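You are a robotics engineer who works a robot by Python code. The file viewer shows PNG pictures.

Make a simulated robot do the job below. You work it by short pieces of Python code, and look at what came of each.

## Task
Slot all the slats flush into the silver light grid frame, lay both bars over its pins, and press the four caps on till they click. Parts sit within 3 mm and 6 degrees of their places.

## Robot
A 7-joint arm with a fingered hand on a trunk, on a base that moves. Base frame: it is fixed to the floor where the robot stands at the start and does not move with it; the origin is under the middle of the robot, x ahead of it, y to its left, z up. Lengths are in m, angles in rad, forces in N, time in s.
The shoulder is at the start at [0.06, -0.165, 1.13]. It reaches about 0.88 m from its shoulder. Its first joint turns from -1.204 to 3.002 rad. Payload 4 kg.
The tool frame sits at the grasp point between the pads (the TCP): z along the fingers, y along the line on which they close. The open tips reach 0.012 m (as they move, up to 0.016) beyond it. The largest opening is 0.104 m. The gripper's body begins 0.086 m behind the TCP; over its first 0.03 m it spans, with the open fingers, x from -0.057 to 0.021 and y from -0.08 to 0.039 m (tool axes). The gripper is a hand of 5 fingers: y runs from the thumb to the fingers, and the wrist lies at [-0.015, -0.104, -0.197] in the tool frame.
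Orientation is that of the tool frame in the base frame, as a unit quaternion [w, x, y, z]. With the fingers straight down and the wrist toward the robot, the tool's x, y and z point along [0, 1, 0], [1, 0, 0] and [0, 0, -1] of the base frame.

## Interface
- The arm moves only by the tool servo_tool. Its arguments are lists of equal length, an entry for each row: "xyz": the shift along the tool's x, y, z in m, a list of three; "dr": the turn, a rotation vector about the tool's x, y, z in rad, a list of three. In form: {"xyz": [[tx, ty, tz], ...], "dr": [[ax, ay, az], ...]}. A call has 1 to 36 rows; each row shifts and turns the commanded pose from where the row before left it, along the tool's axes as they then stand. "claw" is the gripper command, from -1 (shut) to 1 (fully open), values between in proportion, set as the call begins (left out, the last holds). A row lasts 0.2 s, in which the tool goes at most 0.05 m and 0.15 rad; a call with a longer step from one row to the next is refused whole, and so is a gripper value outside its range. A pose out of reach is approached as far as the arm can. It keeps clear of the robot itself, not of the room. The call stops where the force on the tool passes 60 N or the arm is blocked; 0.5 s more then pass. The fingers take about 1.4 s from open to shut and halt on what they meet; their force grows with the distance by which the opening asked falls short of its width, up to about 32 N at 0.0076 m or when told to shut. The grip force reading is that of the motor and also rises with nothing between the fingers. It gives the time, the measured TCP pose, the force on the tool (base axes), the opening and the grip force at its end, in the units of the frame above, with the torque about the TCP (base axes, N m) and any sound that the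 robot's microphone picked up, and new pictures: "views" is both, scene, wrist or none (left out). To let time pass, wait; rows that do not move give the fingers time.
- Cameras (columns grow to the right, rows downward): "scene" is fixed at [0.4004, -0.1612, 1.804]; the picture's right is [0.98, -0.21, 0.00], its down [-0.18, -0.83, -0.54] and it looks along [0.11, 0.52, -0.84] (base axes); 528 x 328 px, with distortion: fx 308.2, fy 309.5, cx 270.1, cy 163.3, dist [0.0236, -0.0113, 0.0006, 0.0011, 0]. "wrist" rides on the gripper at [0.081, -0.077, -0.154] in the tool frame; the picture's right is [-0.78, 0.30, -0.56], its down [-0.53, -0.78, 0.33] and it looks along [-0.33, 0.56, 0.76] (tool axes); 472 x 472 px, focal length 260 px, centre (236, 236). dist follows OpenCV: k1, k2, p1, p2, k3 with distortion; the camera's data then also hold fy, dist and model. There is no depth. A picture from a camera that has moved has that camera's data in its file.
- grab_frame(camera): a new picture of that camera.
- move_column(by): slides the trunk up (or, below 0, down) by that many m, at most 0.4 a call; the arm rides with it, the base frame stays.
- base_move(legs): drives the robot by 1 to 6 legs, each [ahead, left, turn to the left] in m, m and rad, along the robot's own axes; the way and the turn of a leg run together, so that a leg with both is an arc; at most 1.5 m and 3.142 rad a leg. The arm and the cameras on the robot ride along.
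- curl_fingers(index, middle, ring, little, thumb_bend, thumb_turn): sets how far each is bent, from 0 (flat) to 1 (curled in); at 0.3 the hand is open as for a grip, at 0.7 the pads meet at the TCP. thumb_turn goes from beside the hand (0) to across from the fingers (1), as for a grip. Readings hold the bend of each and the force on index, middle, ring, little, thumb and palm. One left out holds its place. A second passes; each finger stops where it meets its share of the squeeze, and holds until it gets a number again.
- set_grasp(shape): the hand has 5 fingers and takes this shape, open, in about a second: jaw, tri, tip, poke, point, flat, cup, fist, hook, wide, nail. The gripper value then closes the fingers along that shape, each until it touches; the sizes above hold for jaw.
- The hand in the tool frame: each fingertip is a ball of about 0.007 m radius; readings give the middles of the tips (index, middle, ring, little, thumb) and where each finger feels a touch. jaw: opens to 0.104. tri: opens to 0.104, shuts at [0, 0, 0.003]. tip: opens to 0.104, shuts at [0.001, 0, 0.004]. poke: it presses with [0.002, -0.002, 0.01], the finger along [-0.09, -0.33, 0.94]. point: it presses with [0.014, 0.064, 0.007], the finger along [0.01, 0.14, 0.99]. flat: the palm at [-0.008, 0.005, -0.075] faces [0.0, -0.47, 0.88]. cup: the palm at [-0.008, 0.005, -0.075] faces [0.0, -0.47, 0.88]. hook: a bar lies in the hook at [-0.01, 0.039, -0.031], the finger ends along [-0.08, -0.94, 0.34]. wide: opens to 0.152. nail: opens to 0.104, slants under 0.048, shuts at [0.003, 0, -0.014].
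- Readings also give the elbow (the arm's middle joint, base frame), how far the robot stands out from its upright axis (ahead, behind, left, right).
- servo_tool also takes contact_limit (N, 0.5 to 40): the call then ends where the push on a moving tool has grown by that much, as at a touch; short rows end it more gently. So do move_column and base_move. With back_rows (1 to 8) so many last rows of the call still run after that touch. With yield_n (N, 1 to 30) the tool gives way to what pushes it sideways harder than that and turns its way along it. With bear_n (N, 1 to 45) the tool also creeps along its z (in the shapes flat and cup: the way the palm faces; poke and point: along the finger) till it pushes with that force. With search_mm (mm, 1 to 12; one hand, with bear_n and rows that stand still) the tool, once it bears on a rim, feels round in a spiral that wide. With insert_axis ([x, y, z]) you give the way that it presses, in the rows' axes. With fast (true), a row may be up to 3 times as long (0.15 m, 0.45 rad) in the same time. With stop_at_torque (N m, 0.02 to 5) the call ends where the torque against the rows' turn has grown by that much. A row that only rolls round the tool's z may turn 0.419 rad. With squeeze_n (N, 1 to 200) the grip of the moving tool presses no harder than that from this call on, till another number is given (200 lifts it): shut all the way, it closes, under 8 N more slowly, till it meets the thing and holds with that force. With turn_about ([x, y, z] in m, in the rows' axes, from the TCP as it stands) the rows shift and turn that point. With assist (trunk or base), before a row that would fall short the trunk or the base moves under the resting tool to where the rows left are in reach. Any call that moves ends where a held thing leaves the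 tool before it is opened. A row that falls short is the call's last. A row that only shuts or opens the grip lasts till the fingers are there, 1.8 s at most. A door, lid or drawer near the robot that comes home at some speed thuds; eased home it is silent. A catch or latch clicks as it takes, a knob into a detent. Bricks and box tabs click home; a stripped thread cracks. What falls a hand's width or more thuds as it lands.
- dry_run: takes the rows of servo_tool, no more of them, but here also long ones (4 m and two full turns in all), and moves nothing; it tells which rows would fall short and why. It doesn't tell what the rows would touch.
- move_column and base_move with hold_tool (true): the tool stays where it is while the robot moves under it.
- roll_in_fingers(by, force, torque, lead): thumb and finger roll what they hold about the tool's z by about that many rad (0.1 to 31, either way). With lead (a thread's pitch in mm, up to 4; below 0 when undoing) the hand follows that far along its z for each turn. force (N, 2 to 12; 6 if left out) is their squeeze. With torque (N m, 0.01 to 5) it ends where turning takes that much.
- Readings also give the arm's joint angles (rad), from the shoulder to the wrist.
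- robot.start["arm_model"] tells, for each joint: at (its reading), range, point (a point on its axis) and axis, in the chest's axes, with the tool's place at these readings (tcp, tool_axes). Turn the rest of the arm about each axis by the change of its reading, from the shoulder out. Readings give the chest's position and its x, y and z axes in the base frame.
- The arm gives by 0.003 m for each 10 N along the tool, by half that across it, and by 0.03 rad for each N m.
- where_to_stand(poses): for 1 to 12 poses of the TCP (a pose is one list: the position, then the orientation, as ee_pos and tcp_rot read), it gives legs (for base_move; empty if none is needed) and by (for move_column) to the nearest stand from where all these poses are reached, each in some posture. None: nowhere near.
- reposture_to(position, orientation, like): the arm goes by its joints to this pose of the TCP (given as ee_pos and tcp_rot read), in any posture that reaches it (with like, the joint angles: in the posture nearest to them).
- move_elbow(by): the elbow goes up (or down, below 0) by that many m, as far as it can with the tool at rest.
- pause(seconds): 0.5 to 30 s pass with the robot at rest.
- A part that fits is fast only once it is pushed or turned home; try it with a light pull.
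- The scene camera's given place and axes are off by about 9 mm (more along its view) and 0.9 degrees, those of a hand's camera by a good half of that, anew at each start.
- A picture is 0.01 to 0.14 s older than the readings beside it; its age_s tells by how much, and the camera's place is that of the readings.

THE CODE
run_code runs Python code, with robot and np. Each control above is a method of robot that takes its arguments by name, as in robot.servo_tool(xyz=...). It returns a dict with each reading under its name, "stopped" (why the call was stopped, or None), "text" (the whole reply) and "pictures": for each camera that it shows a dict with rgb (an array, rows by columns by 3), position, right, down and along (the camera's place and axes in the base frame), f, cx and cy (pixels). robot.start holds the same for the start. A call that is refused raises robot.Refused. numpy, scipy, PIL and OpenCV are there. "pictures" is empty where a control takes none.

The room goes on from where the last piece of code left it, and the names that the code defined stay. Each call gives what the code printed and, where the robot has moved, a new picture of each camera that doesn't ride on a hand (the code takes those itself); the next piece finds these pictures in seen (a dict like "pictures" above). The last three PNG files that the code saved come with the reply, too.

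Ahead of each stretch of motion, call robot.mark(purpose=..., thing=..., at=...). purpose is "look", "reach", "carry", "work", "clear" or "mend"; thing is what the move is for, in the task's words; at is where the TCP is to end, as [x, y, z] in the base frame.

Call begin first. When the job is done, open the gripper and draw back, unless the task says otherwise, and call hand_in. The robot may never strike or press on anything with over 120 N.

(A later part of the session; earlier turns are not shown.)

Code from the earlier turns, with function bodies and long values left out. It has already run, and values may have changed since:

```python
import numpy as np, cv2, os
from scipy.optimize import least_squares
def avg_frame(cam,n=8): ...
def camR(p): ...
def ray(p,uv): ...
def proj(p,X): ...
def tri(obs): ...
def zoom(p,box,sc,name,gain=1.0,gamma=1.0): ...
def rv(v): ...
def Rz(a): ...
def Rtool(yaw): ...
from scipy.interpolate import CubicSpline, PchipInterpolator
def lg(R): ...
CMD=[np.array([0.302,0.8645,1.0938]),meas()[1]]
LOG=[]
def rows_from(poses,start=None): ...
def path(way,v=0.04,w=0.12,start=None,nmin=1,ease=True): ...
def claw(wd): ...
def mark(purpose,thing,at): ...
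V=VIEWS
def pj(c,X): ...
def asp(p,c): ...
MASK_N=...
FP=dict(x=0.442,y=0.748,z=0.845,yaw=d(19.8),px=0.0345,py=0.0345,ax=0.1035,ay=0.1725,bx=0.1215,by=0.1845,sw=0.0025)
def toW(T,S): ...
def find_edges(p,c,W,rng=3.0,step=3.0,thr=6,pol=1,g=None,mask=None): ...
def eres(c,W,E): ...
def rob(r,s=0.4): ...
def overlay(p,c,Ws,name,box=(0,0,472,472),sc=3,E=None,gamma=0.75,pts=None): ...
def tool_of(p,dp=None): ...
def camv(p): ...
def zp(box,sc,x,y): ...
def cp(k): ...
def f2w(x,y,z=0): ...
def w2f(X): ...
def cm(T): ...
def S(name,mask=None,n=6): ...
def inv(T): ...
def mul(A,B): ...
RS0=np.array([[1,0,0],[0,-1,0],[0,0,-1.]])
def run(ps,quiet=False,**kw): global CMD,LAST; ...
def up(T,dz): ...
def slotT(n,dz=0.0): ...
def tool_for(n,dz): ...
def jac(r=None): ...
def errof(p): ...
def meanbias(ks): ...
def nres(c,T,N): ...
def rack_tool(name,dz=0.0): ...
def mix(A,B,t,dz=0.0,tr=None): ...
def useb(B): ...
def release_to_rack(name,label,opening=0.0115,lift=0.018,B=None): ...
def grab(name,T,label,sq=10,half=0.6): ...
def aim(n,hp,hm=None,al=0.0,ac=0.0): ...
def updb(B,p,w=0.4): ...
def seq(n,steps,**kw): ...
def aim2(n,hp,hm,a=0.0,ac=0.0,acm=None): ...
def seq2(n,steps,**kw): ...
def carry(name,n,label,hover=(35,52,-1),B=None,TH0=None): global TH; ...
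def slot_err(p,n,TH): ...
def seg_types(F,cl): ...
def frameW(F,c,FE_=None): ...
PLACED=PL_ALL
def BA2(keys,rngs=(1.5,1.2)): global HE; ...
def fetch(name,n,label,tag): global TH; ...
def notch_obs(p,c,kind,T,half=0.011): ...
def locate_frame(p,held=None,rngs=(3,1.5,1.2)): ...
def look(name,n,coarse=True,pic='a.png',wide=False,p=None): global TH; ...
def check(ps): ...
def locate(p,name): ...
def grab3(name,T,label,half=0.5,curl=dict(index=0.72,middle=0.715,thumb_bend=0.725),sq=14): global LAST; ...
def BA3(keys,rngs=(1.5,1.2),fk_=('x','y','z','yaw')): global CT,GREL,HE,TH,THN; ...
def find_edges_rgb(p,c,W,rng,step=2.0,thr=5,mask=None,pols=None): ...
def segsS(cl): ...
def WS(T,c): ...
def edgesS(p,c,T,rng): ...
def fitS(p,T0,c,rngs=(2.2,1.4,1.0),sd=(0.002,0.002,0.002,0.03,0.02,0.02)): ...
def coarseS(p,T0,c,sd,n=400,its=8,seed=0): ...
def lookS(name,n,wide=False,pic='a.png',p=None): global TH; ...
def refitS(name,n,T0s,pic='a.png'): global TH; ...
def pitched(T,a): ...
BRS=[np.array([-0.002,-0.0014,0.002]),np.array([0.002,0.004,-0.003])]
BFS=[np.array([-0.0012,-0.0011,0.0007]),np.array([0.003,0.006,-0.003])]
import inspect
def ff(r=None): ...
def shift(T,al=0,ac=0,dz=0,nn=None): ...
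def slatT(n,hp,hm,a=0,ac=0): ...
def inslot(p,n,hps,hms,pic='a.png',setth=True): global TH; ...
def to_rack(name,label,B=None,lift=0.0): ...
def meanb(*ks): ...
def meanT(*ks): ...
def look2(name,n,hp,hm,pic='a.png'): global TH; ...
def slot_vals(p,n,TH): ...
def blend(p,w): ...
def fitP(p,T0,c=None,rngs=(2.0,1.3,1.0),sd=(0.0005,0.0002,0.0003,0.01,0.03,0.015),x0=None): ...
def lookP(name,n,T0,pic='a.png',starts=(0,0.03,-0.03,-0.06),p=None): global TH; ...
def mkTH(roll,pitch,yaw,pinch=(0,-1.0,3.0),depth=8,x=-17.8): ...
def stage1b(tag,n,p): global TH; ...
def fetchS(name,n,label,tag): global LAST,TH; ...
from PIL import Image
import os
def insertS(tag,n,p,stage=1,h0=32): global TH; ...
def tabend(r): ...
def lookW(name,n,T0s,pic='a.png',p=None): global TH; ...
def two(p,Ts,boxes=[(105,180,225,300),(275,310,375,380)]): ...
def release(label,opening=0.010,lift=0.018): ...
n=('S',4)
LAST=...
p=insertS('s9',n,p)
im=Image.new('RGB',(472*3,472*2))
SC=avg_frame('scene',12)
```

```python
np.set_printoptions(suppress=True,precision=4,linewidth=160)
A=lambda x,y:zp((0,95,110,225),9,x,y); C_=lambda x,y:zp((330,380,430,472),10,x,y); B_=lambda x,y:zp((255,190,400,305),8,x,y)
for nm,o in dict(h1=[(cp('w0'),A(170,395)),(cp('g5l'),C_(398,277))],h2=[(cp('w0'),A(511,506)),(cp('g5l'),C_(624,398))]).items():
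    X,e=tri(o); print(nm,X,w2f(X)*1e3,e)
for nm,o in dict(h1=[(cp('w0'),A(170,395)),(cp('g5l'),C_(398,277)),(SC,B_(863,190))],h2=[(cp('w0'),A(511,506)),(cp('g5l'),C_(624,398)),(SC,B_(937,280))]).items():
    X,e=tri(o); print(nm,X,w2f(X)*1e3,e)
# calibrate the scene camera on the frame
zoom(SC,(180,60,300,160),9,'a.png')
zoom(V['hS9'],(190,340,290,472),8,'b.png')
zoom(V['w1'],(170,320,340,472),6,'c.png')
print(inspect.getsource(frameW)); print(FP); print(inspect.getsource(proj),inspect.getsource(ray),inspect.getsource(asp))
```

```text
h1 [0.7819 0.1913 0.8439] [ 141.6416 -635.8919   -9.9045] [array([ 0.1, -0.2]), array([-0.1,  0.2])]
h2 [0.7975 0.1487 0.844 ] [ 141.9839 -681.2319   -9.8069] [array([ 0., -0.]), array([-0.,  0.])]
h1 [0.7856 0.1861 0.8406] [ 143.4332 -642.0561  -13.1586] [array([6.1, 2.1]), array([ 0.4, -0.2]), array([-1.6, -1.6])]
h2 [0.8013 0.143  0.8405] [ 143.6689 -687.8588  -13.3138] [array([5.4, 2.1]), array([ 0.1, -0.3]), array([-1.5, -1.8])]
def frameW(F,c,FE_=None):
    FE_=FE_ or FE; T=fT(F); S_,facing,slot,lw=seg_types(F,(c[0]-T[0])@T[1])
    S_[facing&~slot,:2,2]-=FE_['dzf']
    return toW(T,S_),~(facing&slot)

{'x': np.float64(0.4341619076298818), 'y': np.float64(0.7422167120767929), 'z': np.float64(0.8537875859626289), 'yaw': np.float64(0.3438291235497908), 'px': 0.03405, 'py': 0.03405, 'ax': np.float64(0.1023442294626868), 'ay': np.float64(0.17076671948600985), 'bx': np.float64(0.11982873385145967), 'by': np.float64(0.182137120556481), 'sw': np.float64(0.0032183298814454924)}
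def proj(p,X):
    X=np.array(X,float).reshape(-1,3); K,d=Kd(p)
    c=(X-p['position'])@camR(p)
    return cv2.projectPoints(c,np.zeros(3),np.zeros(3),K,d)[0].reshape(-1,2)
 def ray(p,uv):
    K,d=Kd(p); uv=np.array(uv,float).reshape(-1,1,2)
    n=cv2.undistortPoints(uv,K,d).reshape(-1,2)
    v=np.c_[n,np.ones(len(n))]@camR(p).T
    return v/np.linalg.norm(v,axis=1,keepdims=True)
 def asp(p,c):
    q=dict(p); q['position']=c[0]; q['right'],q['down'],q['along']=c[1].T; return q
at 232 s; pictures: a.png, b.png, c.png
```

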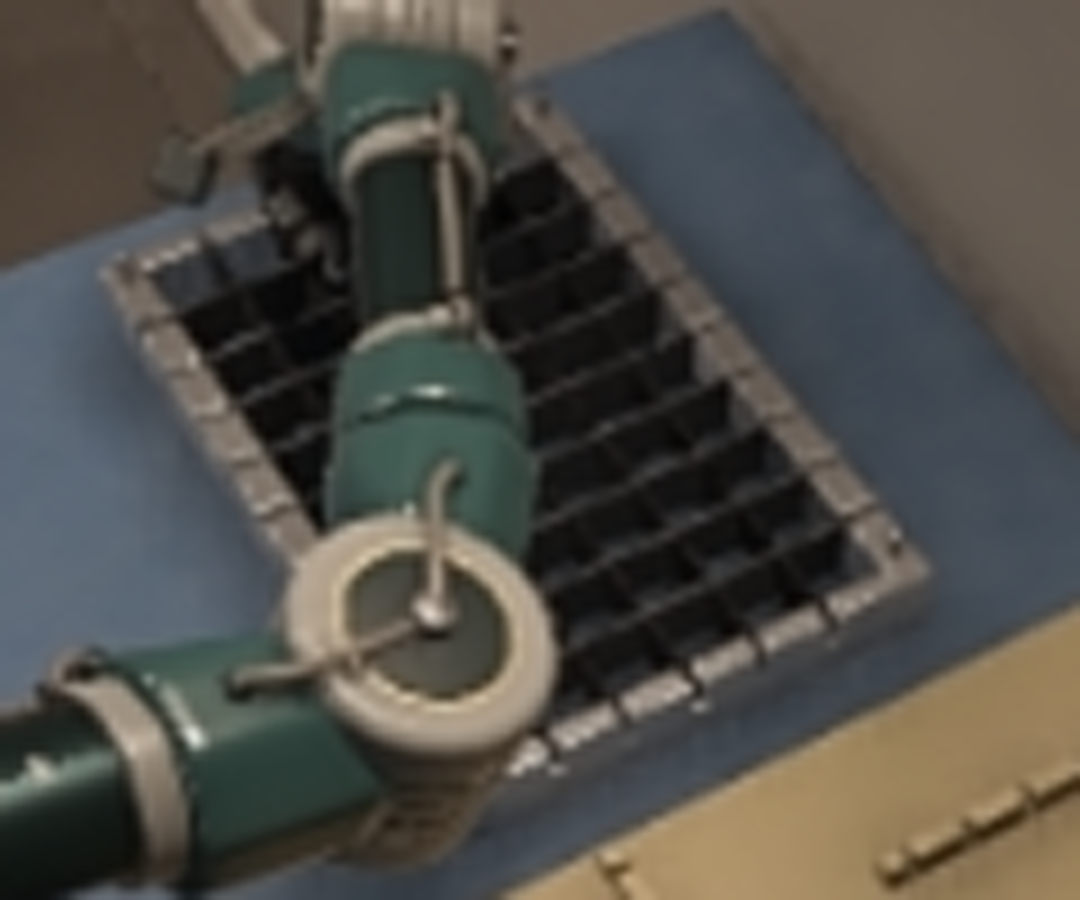

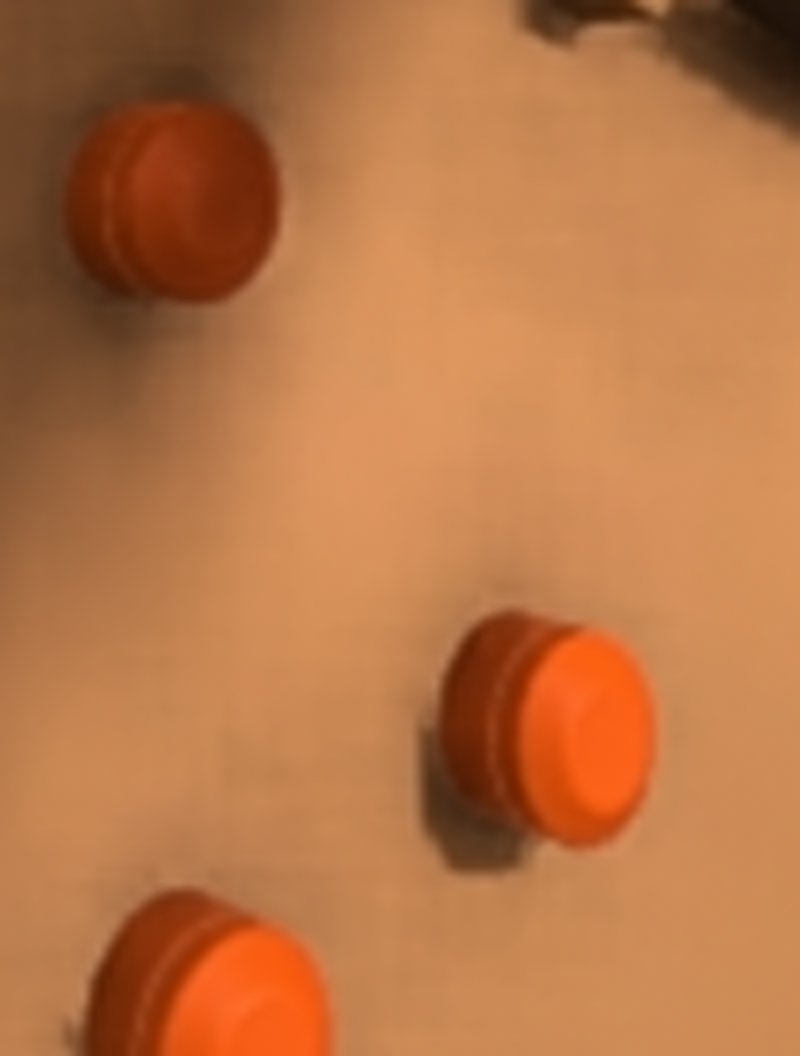

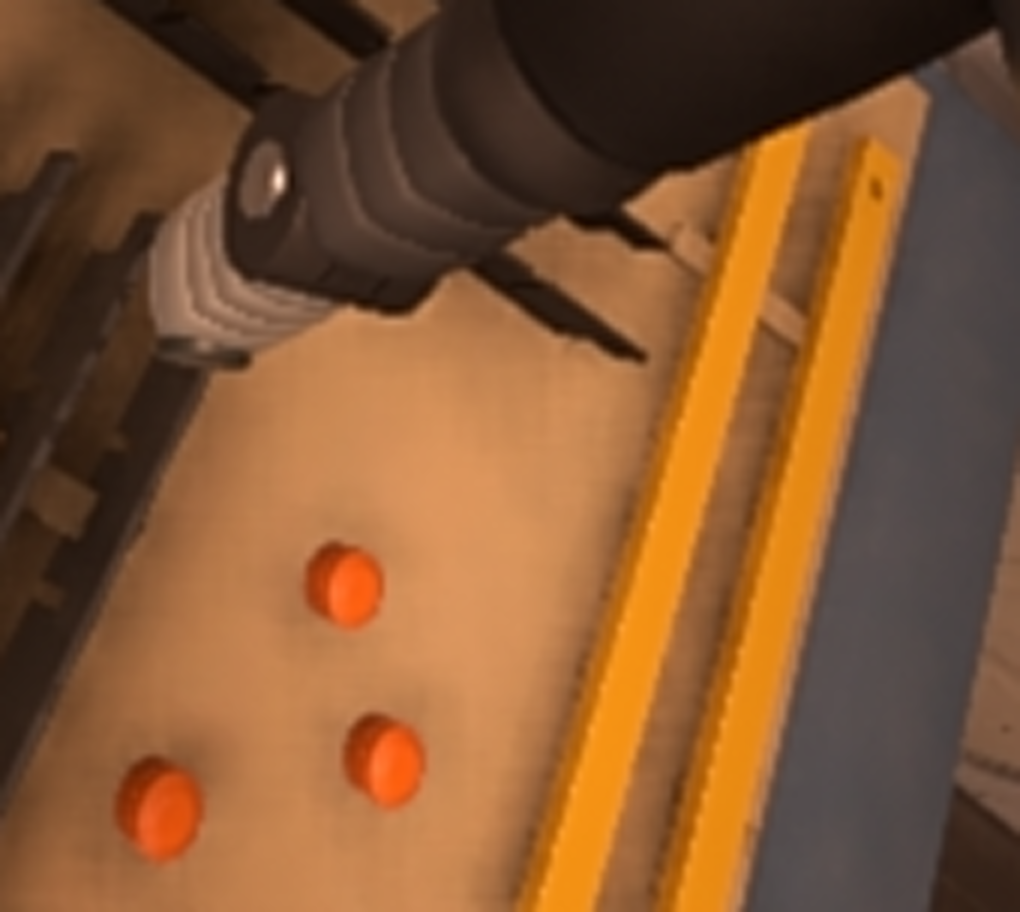

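```python
D_=lambda x,y:zp((190,340,290,472),8,x,y); E_=lambda x,y:zp((170,320,340,472),6,x,y); F_=lambda x,y:zp((180,60,300,160),9,x,y)
capX={}
for nm,o in dict(A=[(cp('hS9'),D_(217,206)),(cp('w1'),E_(166,816))],B=[(cp('hS9'),D_(603,740)),(cp('w1'),E_(353,592))],C=[(cp('hS9'),D_(268,1045)),(cp('w1'),E_(392,768))]).items():
    X,e=tri(o); print(nm,X,w2f(X)*1e3,e); capX[nm]=X
h1=tri([(cp('w0'),A(170,395)),(cp('g5l'),C_(398,277))])[0]; h2=tri([(cp('w0'),A(511,506)),(cp('g5l'),C_(624,398))])[0]
pts=[h1,h2,capX['A'],capX['B'],capX['C'],f2w(FP['bx'],-FP['by'],0),f2w(-FP['bx'],FP['by'],0),f2w(FP['bx'],FP['by'],0)]
uv=[B_(863,190),B_(937,280),B_(208,263),B_(360,242),B_(349,336),F_(933,572),F_(100,272),F_(540,88)]
print(pts[-1])
def scam(x):
    R=rv(x[3:])@camR(SC); return asp(SC,(SC['position']+x[:3],R))
s=least_squares(lambda x:np.r_[(proj(scam(x),pts)-np.array(uv)).ravel()/0.3,x[:3]/0.009,x[3:]/0.015],np.zeros(6),x_scale=1e-2); SCc=scam(s.x); print(s.x,np.round(s.fun[:16]*0.3,2))
def shit(uv,z):
    v=ray(SCc,uv)[0]; return SCc['position']+v*(z-SCc['position'][2])/v[2]
n1=shit(B_(192,626),0.8439); n2=shit(B_(258,737),0.8439)
for a,b in((h1,n1),(h2,n2)): print(w2f(a)*1e3,w2f(b)*1e3,np.linalg.norm(a-b),np.arctan2((a-b)[1],(a-b)[0])-FP['yaw'])
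X,e=tri([(cp('w0'),A(102,172)),(SCc,B_(893,116))]); capX['D']=X; print(X,w2f(X)*1e3,e)
for q in[(150,632),(173,675),(880,158),(905,190),(215,738),(238,782),(953,247),(980,282)]: print(w2f(shit(B_(*q),0.8439))*1e3)
for q in[(345,610),(402,697),(790,310),(857,392),(182,905),(1078,290)]: print(w2f(shit(B_(*q),0.835))*1e3)
```

```text
A [0.512  0.2143 0.8407] [-104.6488 -523.3036  -13.0737] [array([-0.7, -1.2]), array([ 0.6, -0.4])]
B [0.5751 0.2115 0.842 ] [ -46.2065 -547.1931  -11.7453] [array([-0.8, -1.5]), array([ 0.7, -0.2])]
C [0.5596 0.174  0.8423] [ -73.4576 -577.2231  -11.4738] [array([-0.7, -1.7]), array([ 0.6, -0.2])]
[0.4856 0.9541 0.8538]
[ 0.012   0.0075 -0.0084  0.0049  0.0093  0.0116] [-0.15  0.06 -0.05 -0.01  0.27  0.23  0.25 -0.15 -0.17 -0.2  -0.09  0.1  -0.29 -0.19  0.25  0.19]
[ 141.6416 -635.8919   -9.9045] [-187.0591 -641.4512   -9.8876] 0.3287477427622521 0.01691115509040164
[ 141.9839 -681.2319   -9.8069] [-187.1648 -687.3581   -9.8876] 0.3292056295225125 0.018610388486177964
[0.8024 0.2158 0.8546] [ 169.2317 -619.787     0.7748] [array([-0.6, -0.1]), array([0.2, 0.1])]
[-201.7031 -635.157    -9.8876]
[-202.4267 -652.756    -9.8876]
[ 157.4984 -628.6221   -9.8876]
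[ 156.8981 -644.8716   -9.8876]
[-200.8531 -679.5184   -9.8876]
[-201.7476 -696.5915   -9.8876]
[ 157.0459 -673.9129   -9.8876]
[ 156.2851 -690.8397   -9.8876]
[-132.8753 -664.6544  -18.7876]
[-132.2713 -701.782   -18.7876]
[  87.3334 -659.1242  -18.7876]
[  88.2561 -699.2212  -18.7876]
[-239.8842 -719.6272  -18.7876]
[ 192.2375 -712.3797  -18.7876]
at 232 s; pictures: none, as the robot has not moved
```

```python
def pinsegs(c,xy,r,z0=0.002,z1=0.012):
    P=f2w(xy[0],xy[1],0); v=P-c[0]; v[2]=0; dd=np.linalg.norm(v); v/=dd; nn=np.array([-v[1],v[0],0])
    out=[]
    for s in(1,-1):
        k=min(r/dd,0.9); m=s*nn*np.sqrt(1-k*k)-v*k; out.append([P+r*m+[0,0,z0],P+r*m+[0,0,z1],m])
    return np.array(out)
tiles=[]; PV=[]
for k,p_ in V.items():
    if 'fmask' not in p_ and k not in('w2','w3','w4'): continue
    c=camv(p_)
    for sx in(-1,1):
        for sy in(-1,1):
            P=f2w(sx*0.111,sy*0.165,0.008); q=pj(c,P)[0]; dist=np.linalg.norm(P-c[0])
            if (P-c[0])@c[1][:,2]<0.03 or q.min()<15 or q.max()>456 or p_.get('fmask',p_['mask'])[int(q[1]),int(q[0])] or dist>0.30: continue
            PV.append((k,sx,sy,round(dist,3),q))
from collections import Counter
print(Counter((a[1],a[2]) for a in PV))
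sel=[]
for key in[(-1,-1),(-1,1),(1,-1),(1,1)]:
    L=sorted([a for a in PV if a[1:3]==key],key=lambda a:a[3]); sel+=L[::max(1,len(L)//5)][:5]
im=Image.new('RGB',(280*5,280*4))
for j,(k,sx,sy,dist,q) in enumerate(sel):
    x0,y0=int(q[0])-14,int(q[1])-14; c=camv(V[k])
    th=np.linspace(0,2*np.pi,17); ring=lambda z,r:np.array([[f2w(sx*0.111+r*np.cos(a),sy*0.165+r*np.sin(a),z),f2w(sx*0.111+r*np.cos(b),sy*0.165+r*np.sin(b),z),[0,0,1]] for a,b in zip(th[:-1],th[1:])])
    overlay(V[k],c,[pinsegs(c,(sx*0.111,sy*0.165),0.003,0,0.0154),ring(0,0.003),ring(0.0154,0.002)],'t.png',box=(x0,y0,x0+28,y0+28),sc=10,gamma=1); im.paste(Image.open('t.png'),(280*(j%5),280*(j//5))); print(k,sx,sy,dist,end=' | ')
os.remove('t.png'); im.save('a.png')
```

```text
Counter({(-1, -1): 18, (1, 1): 18, (-1, 1): 18, (1, -1): 17})
s2g -1 -1 0.158 | s2f -1 -1 0.159 | s1d -1 -1 0.166 | s1c -1 -1 0.167 | s1b -1 -1 0.175 | s9e -1 1 0.183 | s8e -1 1 0.208 | s8c -1 1 0.22 | s7e -1 1 0.24 | s7a -1 1 0.259 | s1h 1 -1 0.256 | s1d 1 -1 0.261 | s2h 1 -1 0.263 | s2e 1 -1 0.268 | s2i 1 -1 0.274 | p1c 1 1 0.205 | p2c 1 1 0.235 | p2a 1 1 0.255 | p3b 1 1 0.269 | p4g 1 1 0.285 |
at 232 s; pictures: a.png
```

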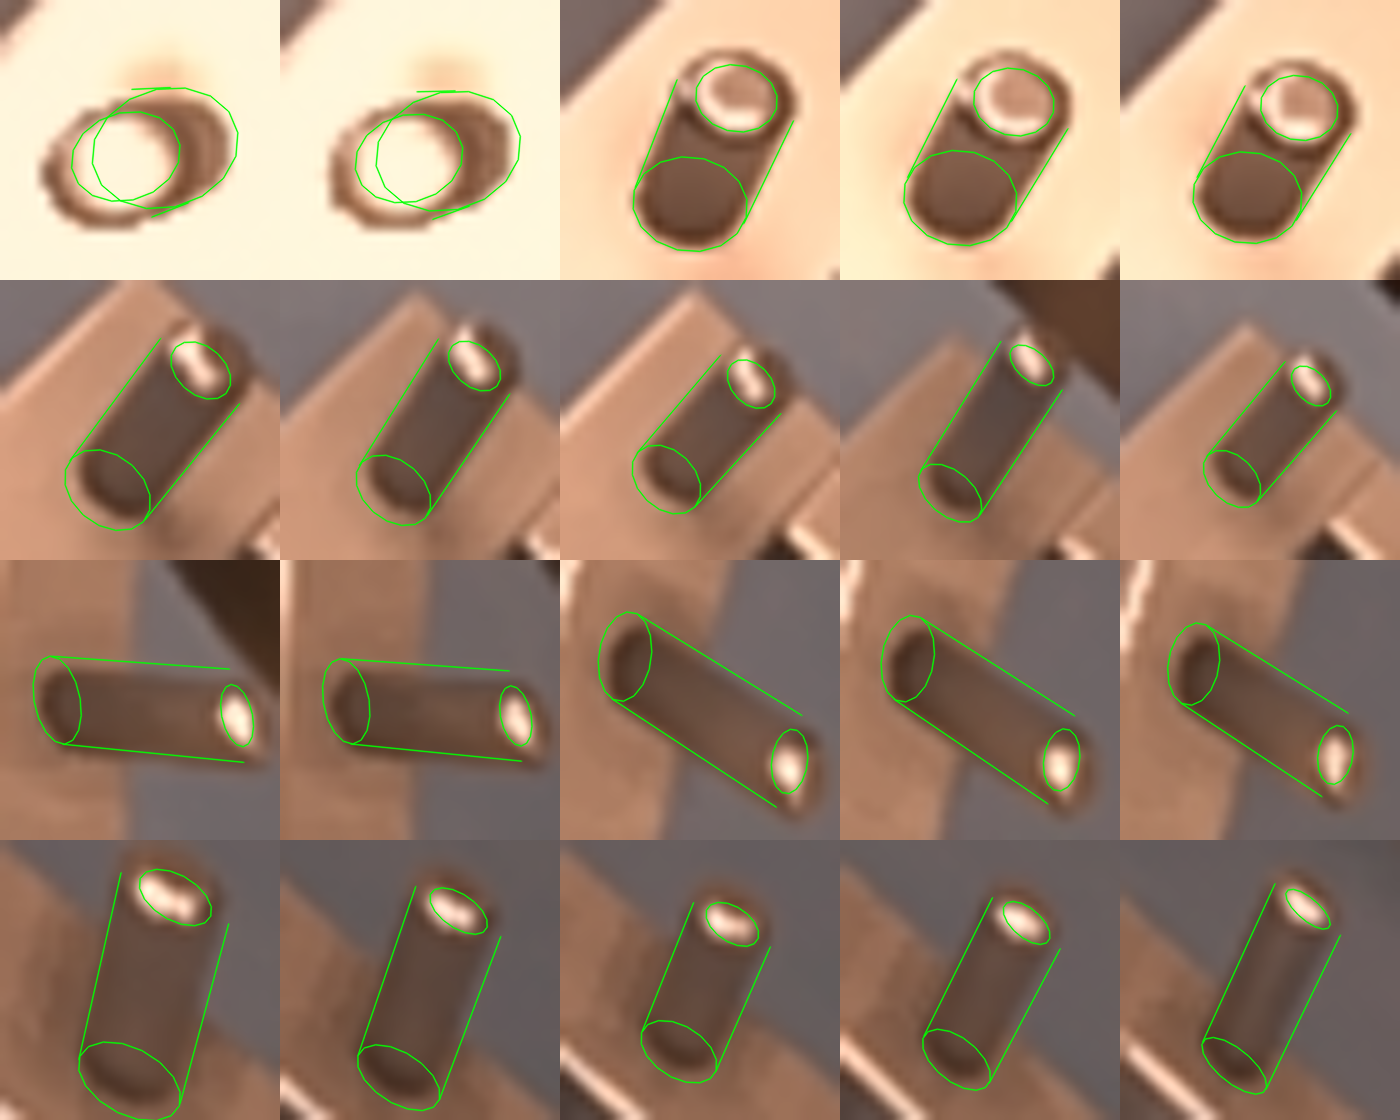

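```python
PIN={}
for key in[(-1,-1),(-1,1),(1,-1),(1,1)]:
    x=np.array([key[0]*0.111,key[1]*0.165,0.0028]); L=[a for a in PV if a[1:3]==key]
    for it in range(2):
        obs=[]
        for k,*_ in L:
            c=camv(V[k]); W=pinsegs(c,x[:2],x[2],0.001,0.011); 
            if np.linalg.norm(np.diff(pj(c,W[0,:2]),axis=0))<4: continue
            E=find_edges(V[k],c,W,1.5,step=1.5,thr=8,pol=-1,mask=np.zeros((472,472),bool))
            if len(set(E[:,0]))==2: obs.append((c,E))
        s=least_squares(lambda y:np.r_[np.concatenate([rob(eres(c,pinsegs(c,y[:2],y[2],0.001,0.011),E),0.4) for c,E in obs])/1.5,(y[:2]-[key[0]*0.111,key[1]*0.165])/0.0006],x,x_scale=1e-3); x=s.x
    print(key,len(obs),x*1e3,np.sqrt(np.diag(np.linalg.inv(s.jac.T@s.jac)))*1e3,np.std(s.fun)*1.5); PIN[key]=x[:2]
```

```text
(-1, -1) 9 [-110.9713 -165.1719    2.8095] [0.1349 0.4002 0.0951] 0.1376062001791758
(-1, 1) 18 [-110.8478  164.9911    2.8418] [0.0901 0.5683 0.0856] 0.09616763098702945
(1, -1) 17 [ 111.6236 -165.4507    2.9398] [0.3638 0.0972 0.0825] 0.19637322193133966
(1, 1) 18 [111.0794 165.4411   2.8953] [0.5013 0.1972 0.0965] 0.21599086493935152
at 232 s; pictures: none, as the robot has not moved
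```

```python
PX,PY=0.11105,0.16525
import collections
G_=collections.defaultdict(list)
for c0,c1,L in LOG:
    if L.get('shape')=='jaw' and L['grip_force']<1: G_[round(L['grip_width']*1000/4)*4].append(np.r_[np.ravel(L['fingertips'])*1e3,L['bend'],L['grip_width']*1e3])
for w in sorted(G_): m=np.mean(G_[w],0); print(w,len(G_[w]),np.round(m[:15],1).reshape(5,3).tolist(),np.round(m[15:],3))
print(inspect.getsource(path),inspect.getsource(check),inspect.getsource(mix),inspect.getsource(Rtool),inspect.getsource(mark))
print(LAST['text'][-600:])
```

```text
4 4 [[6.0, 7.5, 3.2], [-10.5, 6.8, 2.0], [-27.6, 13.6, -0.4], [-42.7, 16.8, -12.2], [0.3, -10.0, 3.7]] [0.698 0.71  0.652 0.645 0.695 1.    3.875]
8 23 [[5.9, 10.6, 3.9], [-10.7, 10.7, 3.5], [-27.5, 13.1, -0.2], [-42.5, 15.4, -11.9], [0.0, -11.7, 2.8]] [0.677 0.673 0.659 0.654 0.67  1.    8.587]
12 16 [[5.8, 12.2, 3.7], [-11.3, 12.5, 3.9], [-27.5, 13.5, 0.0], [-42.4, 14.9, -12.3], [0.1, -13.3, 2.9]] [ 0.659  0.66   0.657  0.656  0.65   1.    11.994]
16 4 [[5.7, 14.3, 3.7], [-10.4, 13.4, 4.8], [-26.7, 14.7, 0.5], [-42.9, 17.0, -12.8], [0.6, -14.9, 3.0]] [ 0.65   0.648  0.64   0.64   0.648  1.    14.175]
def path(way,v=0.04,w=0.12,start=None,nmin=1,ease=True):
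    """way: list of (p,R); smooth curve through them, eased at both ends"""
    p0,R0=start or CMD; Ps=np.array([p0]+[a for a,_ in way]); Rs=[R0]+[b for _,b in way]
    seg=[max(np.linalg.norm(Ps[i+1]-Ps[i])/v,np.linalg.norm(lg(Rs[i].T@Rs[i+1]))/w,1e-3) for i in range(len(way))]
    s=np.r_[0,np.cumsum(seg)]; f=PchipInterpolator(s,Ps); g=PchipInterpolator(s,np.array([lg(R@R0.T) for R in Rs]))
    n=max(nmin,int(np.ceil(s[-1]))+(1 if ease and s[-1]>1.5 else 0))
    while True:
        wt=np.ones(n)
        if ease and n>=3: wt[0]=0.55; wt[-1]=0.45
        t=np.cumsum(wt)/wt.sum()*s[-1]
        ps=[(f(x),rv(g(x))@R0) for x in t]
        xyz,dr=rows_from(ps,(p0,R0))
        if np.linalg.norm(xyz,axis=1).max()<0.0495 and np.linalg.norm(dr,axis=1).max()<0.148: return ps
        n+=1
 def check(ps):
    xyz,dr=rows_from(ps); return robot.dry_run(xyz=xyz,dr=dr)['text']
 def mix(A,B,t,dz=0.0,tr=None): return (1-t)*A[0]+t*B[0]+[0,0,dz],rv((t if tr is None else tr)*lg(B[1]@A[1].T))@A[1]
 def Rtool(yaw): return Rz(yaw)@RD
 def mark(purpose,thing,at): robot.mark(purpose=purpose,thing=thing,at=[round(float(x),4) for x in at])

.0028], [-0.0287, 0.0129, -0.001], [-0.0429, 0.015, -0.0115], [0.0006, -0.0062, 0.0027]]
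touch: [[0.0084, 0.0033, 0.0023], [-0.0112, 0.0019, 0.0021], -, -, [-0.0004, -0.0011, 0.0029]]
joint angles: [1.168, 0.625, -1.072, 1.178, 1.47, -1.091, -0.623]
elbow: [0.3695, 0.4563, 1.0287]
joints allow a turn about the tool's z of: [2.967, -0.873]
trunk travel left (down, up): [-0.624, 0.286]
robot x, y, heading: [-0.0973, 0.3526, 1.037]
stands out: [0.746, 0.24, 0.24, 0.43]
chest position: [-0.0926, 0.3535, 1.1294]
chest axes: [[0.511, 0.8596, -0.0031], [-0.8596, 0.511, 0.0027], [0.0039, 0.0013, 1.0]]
at 232 s; pictures: none, as the robot has not moved
```

```python
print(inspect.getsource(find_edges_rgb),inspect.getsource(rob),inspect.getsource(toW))
BD=dict(L=0.358,W=0.018,T=0.008,rh=0.0036,hx=PY)
def barT(xy,z,ang):  # +x of the bar along the frame's +x
    return (f2w(xy[0],xy[1],z),Rz(FP['yaw']+ang))
BARS={'B1':barT((-0.0227,-0.6387),-0.0099,0.0177),'B2':barT((-0.0226,-0.6843),-0.0099,0.0177)}
def gB(x0,zt=0.0): return (np.array([x0,0.0,zt]),RS0@rv([0.02,0,-0.04]))
GB=gB(-0.008)
Tg=mul(BARS['B2'],inv(GB)); print(Tg)
useb(BRS); c0=(CMD[0].copy(),CMD[1].copy()); G=cm(up(Tg,0.024))
a=up(c0,0.018); hz=a[0][2]+0.05
R0=c0[1]; tot=-np.pi+((lg(G[1]@R0.T@Rz(np.pi)))[2]); print(tot)
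def between(A,B,t,tr,z,turn):
    R=Rz(turn*tr)@rv(tr*lg(Rz(-turn)@B[1]@A[1].T))@A[1]; P=(1-t)*A[0]+t*B[0]; P[2]=z; return (P,R)
def sweep(A,B,turn,hz,v=0.045,w=0.13,t1=0.15,t2=0.88,z2=None,pre=(),start=None,bow=np.zeros(3),r1=0.05,r2=0.93):
    """from A over height hz to B, turning by 'turn' about the vertical; returns rows"""
    Ps=np.array([A[0],between(A,B,t1,0,hz,turn)[0]+bow*0.5,between(A,B,(t1+t2)/2,0,hz,turn)[0]+bow,between(A,B,t2,0,z2 or hz,turn)[0]+bow*0.5,B[0]])
    s=np.r_[0,np.cumsum(np.linalg.norm(np.diff(Ps,axis=0),axis=1))]; f=PchipInterpolator(s/s[-1],Ps)
    n=int(np.ceil(max(s[-1]/v,abs(turn)/w/(r2-r1))))+1
    while True:
        wt=np.ones(n); wt[0]=0.6; wt[-1]=0.4; wt[-2]=0.8; t=np.cumsum(wt)/wt.sum()
        ps=[(f(x),between(A,B,0,float(np.clip((x-r1)/(r2-r1),0,1)),0,turn)[1]) for x in t]
        xyz,dr=rows_from(ps,A)
        if np.linalg.norm(xyz,axis=1).max()<0.0495 and np.linalg.norm(dr,axis=1).max()<0.148: return list(pre)+ps
        n+=1
ps=sweep(a,G,tot,hz,pre=[up(c0,0.007),a],z2=G[0][2]+0.04); print(len(ps)); print(check(ps))
```

```text
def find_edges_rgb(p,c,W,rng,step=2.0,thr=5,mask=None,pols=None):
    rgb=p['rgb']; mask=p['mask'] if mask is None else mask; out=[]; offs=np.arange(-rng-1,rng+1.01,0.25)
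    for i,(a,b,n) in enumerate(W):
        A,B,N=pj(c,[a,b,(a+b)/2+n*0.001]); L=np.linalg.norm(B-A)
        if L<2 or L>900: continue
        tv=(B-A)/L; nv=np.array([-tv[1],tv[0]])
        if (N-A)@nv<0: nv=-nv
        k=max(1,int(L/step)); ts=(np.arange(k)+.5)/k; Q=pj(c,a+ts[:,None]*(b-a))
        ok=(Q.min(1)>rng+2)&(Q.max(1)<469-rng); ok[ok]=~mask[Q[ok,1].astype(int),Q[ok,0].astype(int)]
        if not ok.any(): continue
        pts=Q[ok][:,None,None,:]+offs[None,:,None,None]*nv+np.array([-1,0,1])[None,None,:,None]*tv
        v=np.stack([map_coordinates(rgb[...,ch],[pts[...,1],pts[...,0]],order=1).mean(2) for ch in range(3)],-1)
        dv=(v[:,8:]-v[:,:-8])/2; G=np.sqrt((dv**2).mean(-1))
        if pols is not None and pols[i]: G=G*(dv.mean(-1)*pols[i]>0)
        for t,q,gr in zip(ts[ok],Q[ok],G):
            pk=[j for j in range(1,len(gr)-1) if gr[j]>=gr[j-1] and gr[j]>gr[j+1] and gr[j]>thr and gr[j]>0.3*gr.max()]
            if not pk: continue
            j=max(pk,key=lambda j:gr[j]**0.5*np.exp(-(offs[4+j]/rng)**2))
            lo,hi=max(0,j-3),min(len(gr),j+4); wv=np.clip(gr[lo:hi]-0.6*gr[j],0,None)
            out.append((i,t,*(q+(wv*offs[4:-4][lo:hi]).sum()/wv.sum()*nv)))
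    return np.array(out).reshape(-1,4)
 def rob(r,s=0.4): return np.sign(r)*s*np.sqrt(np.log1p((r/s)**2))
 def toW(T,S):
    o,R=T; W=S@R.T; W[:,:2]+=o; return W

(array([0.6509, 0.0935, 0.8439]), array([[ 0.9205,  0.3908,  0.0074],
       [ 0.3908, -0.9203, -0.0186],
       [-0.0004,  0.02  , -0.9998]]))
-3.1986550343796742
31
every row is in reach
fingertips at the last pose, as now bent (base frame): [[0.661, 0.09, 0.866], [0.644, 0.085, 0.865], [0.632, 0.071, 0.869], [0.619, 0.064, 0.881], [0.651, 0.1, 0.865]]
at 232 s; pictures: scene
```

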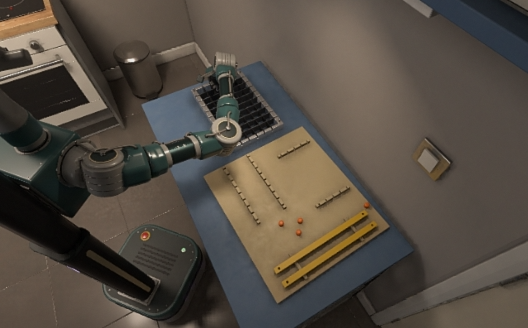

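```python
useb(BFS); release('last short slat')
p=S('s9f',MASK_N); print(locate_frame(p,('S',mul(inv(tool_of(p)),slotT(n))))['dp']); inslot(p,n,(0,2),(0,2),setth=False)
```

```text
t 233.6 stop - | ee [0.3704 0.8633 0.8664] err [-2.6 -1.6 -0.3] [-2. -2. -3.] F [0.1, -0.3, 0.5] T [0.02, 0.04, 0.03] w 0.0117 gf 0.0 ff [0.0, 0.0, 0.0, 0.0, 0.0, 0.0] 
[ 0.3  0.8 -0.2  1.2  1.8 -1.6]
pos [-17.07  -2.97  12.29] rot(roll,pitch,yaw) [   1.8  -66.3 -108.8] {'n': (186, 0), 'mad': 0.212, 'sd': array([0.18, 0.22, 0.42, 3.17, 4.02, 1.99]), 'crease': 0.21, 'score': 158.5} [158.0, 158.5, 156.0, 158.5]
  SLOT: +shoulder top 0.67 bottom 0.67, -shoulder bottom 0.67 | tabs across 0.29 -0.07 | heights 0.85 0.95 | roll 0.5
at 234 s; pictures: scene, a.png
```

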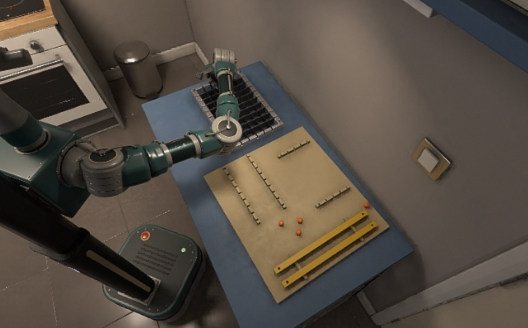

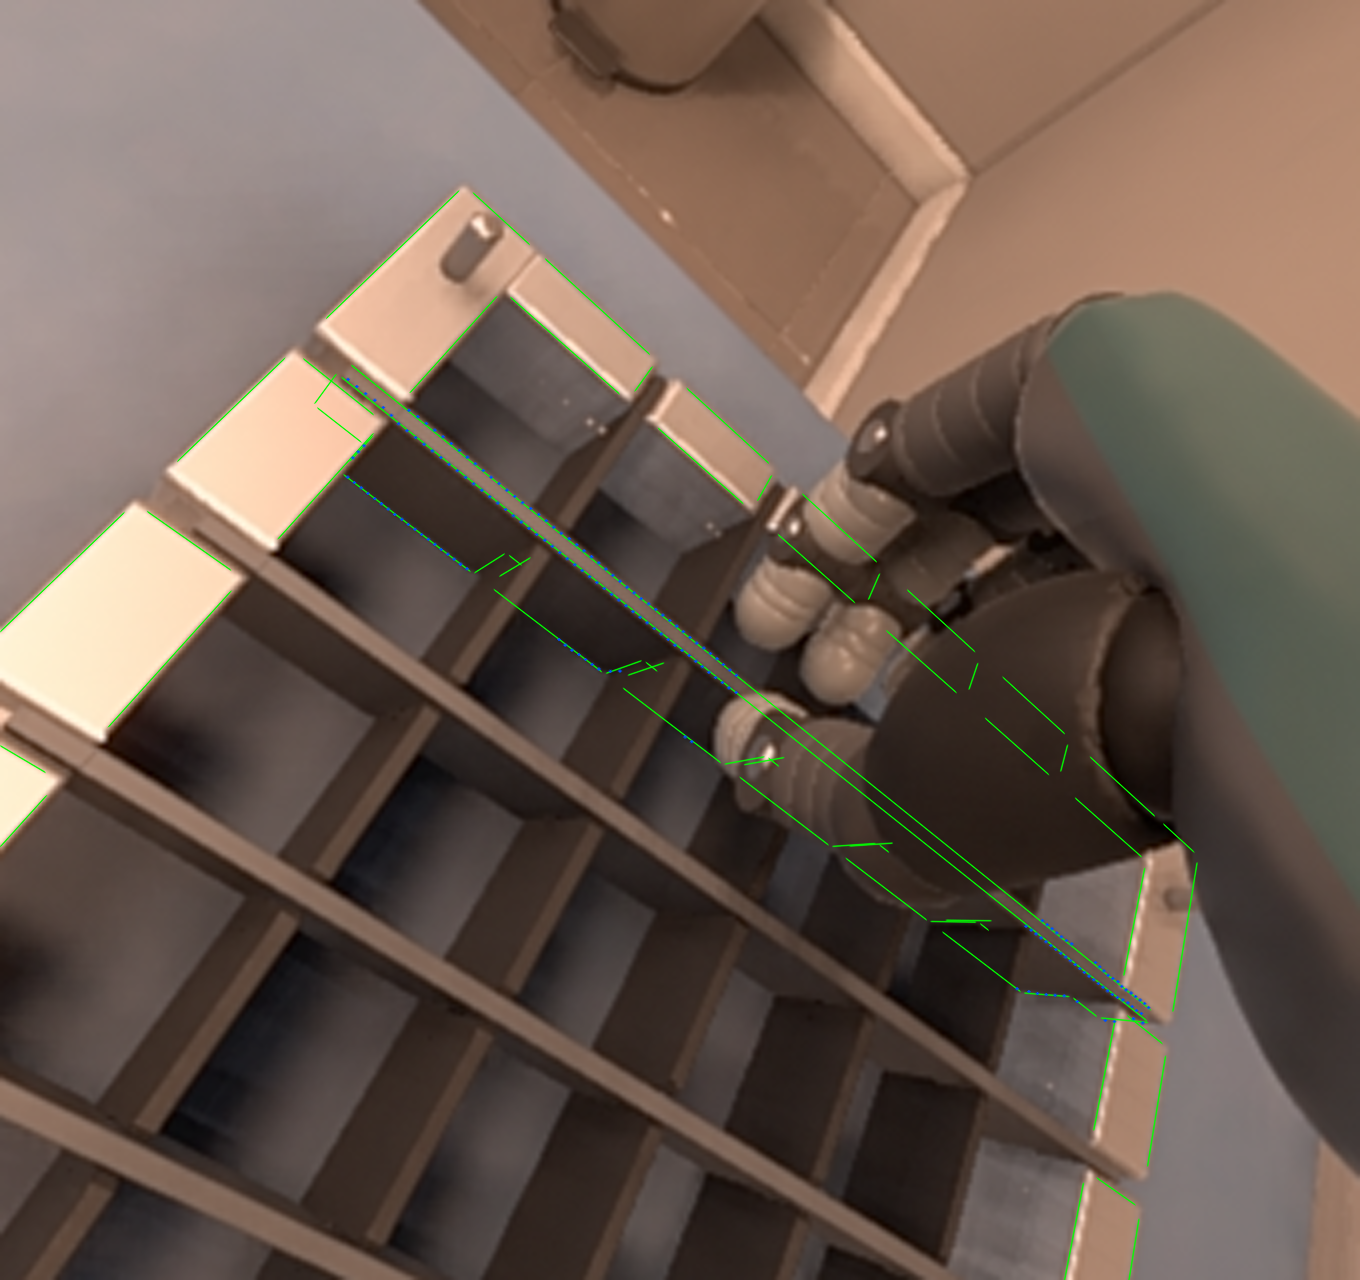

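```python
tiles=[]
for k in('hS3','hS9'):
    p_=V[k]; q=dict(p_); q['dp']=p_['dp'].copy(); print(k,locate_frame(q,None,rngs=(3,2,1.5,1.2))['dp']); c=camv(q)
    W=np.array([[f2w(-0.112,j*0.03405,0),f2w(0.112,j*0.03405,0),[0,0,1]] for j in range(-4,5)]+[[f2w(j*0.03405,-0.18,0),f2w(j*0.03405,0.18,0),[0,0,1]] for j in range(-2,3)])
    uv=pj(c,[f2w(sx*0.12,sy*0.185,0) for sx in(-1,1) for sy in(-1,1)]); b=(*np.clip(uv.min(0)-12,0,472).astype(int),*np.clip(uv.max(0)+12,0,472).astype(int)); print(b)
    zoom(q,b,7 if k=='hS9' else 6,'a.png' if k=='hS9' else 'b.png',gamma=0.7)
```

```text
hS3 [-0.1  0.2  0.6  1.9  1.   0.1]
(np.int64(260), np.int64(68), np.int64(411), np.int64(328))
hS9 [-0.1  0.1  0.4  2.2  1.  -0.1]
(np.int64(288), np.int64(39), np.int64(405), np.int64(236))
at 234 s; pictures: b.png, a.png
```

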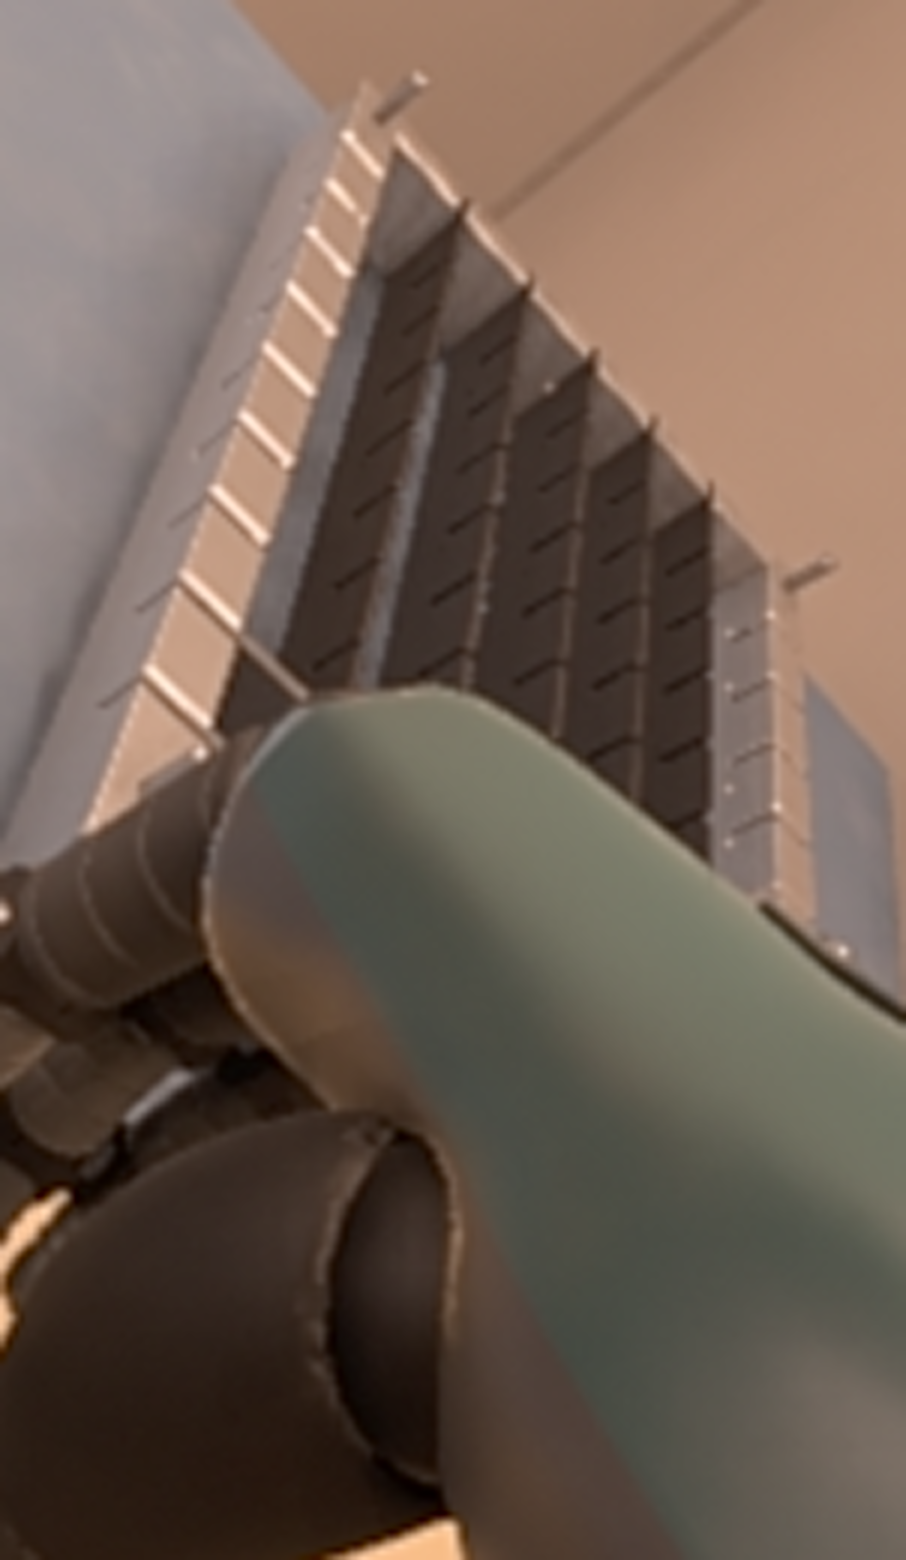

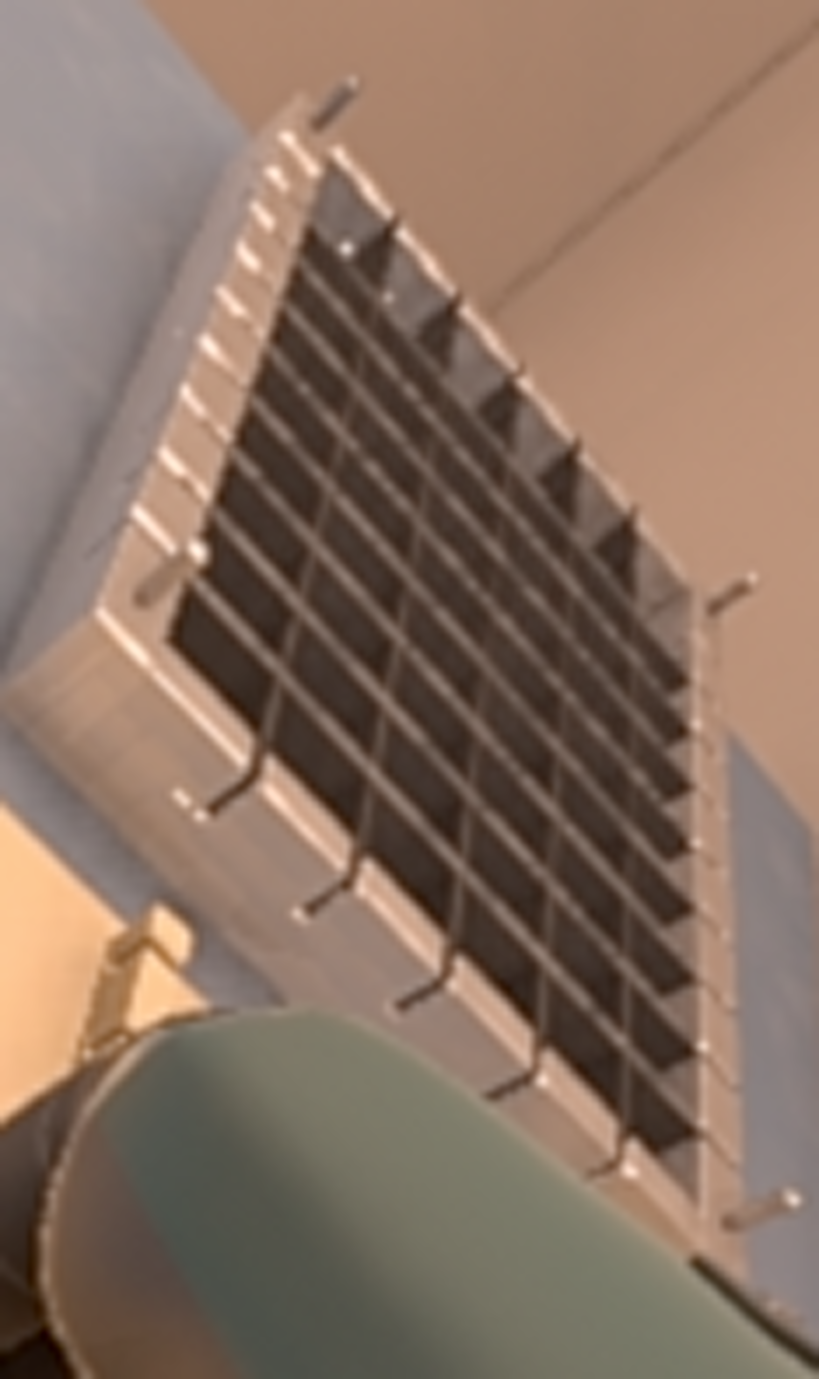

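```python
useb(BRS); c0=(CMD[0].copy(),CMD[1].copy()); G=cm(up(Tg,0.024)); a=up(c0,0.012); hz=c0[0][2]+0.05
def turn_to(A,B,approx): return approx+lg(Rz(-approx)@B[1]@A[1].T)[2]
ps=sweep(a,G,turn_to(a,G,-np.pi),hz,pre=[a],z2=G[0][2]+0.04); print(len(ps),check(ps)[:60])
mark('reach','first bar',Tg[0])
r=run(ps,claw=claw(0.030)); print(r['fingertips'],r['joint angles'],r['elbow'])
p=S('hB2',MASK_N); c=camv(p)
def bar_segs(cl,D=None):
    D=D or BD; L,W,T=D['L']/2,D['W']/2,D['T']; s=np.sign(cl[1]); S_=[]
    for y in(1,-1): S_.append([(-L+.001,y*W,0),(L-.001,y*W,0),(0,y,0)])
    S_.append([(-L+.001,s*W,-T),(L-.001,s*W,-T),(0,0,-1)])
    for x in(1,-1):
        S_.append([(x*L,-W+.001,0),(x*L,W-.001,0),(x,0,0)]); S_.append([(x*L,s*W,-.001),(x*L,s*W,-T+.001),(x,0,0)])
    th=np.linspace(0,2*np.pi,9)
    for x in(1,-1):
        for a,b in zip(th[:-1],th[1:]):
            m=(a+b)/2; u=np.array([np.cos(m),np.sin(m),0]); t=np.array([-u[1],u[0],0]); o=np.array([x*D['hx'],0,0])+D['rh']*u
            S_.append([o-0.4*D['rh']*t,o+0.4*D['rh']*t,-u])
    return np.array(S_,float)
def WB(T,c,D=None): return toW(T,bar_segs((c[0]-T[0])@T[1],D))
overlay(p,c,[WB(T,c) for T in BARS.values()],'a.png',sc=3)
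```

```text
30 every row is in reach
fingertips at the last pose, as now be
t 240.6 stop - | ee [0.6515 0.0954 0.8668] err [-2.2  0.6 -0.6] [-4. -0.  2.] F [-0.3, -0.4, 0.4] T [0.0, 0.01, 0.0] w 0.0294 gf 0.1 ff [0.1, 0.1, 0.0, 0.0, 0.1, 0.0] 
[[0.0062, 0.0224, 0.0036], [-0.0103, 0.022, 0.0051], [-0.0273, 0.0227, -0.0004], [-0.0419, 0.0255, -0.0117], [-0.0005, -0.023, 0.0028]] [0.948, 1.927, -1.454, 1.384, 1.175, -1.269, 1.866] [0.3145, 0.0853, 1.19]
at 241 s; pictures: scene, a.png
```

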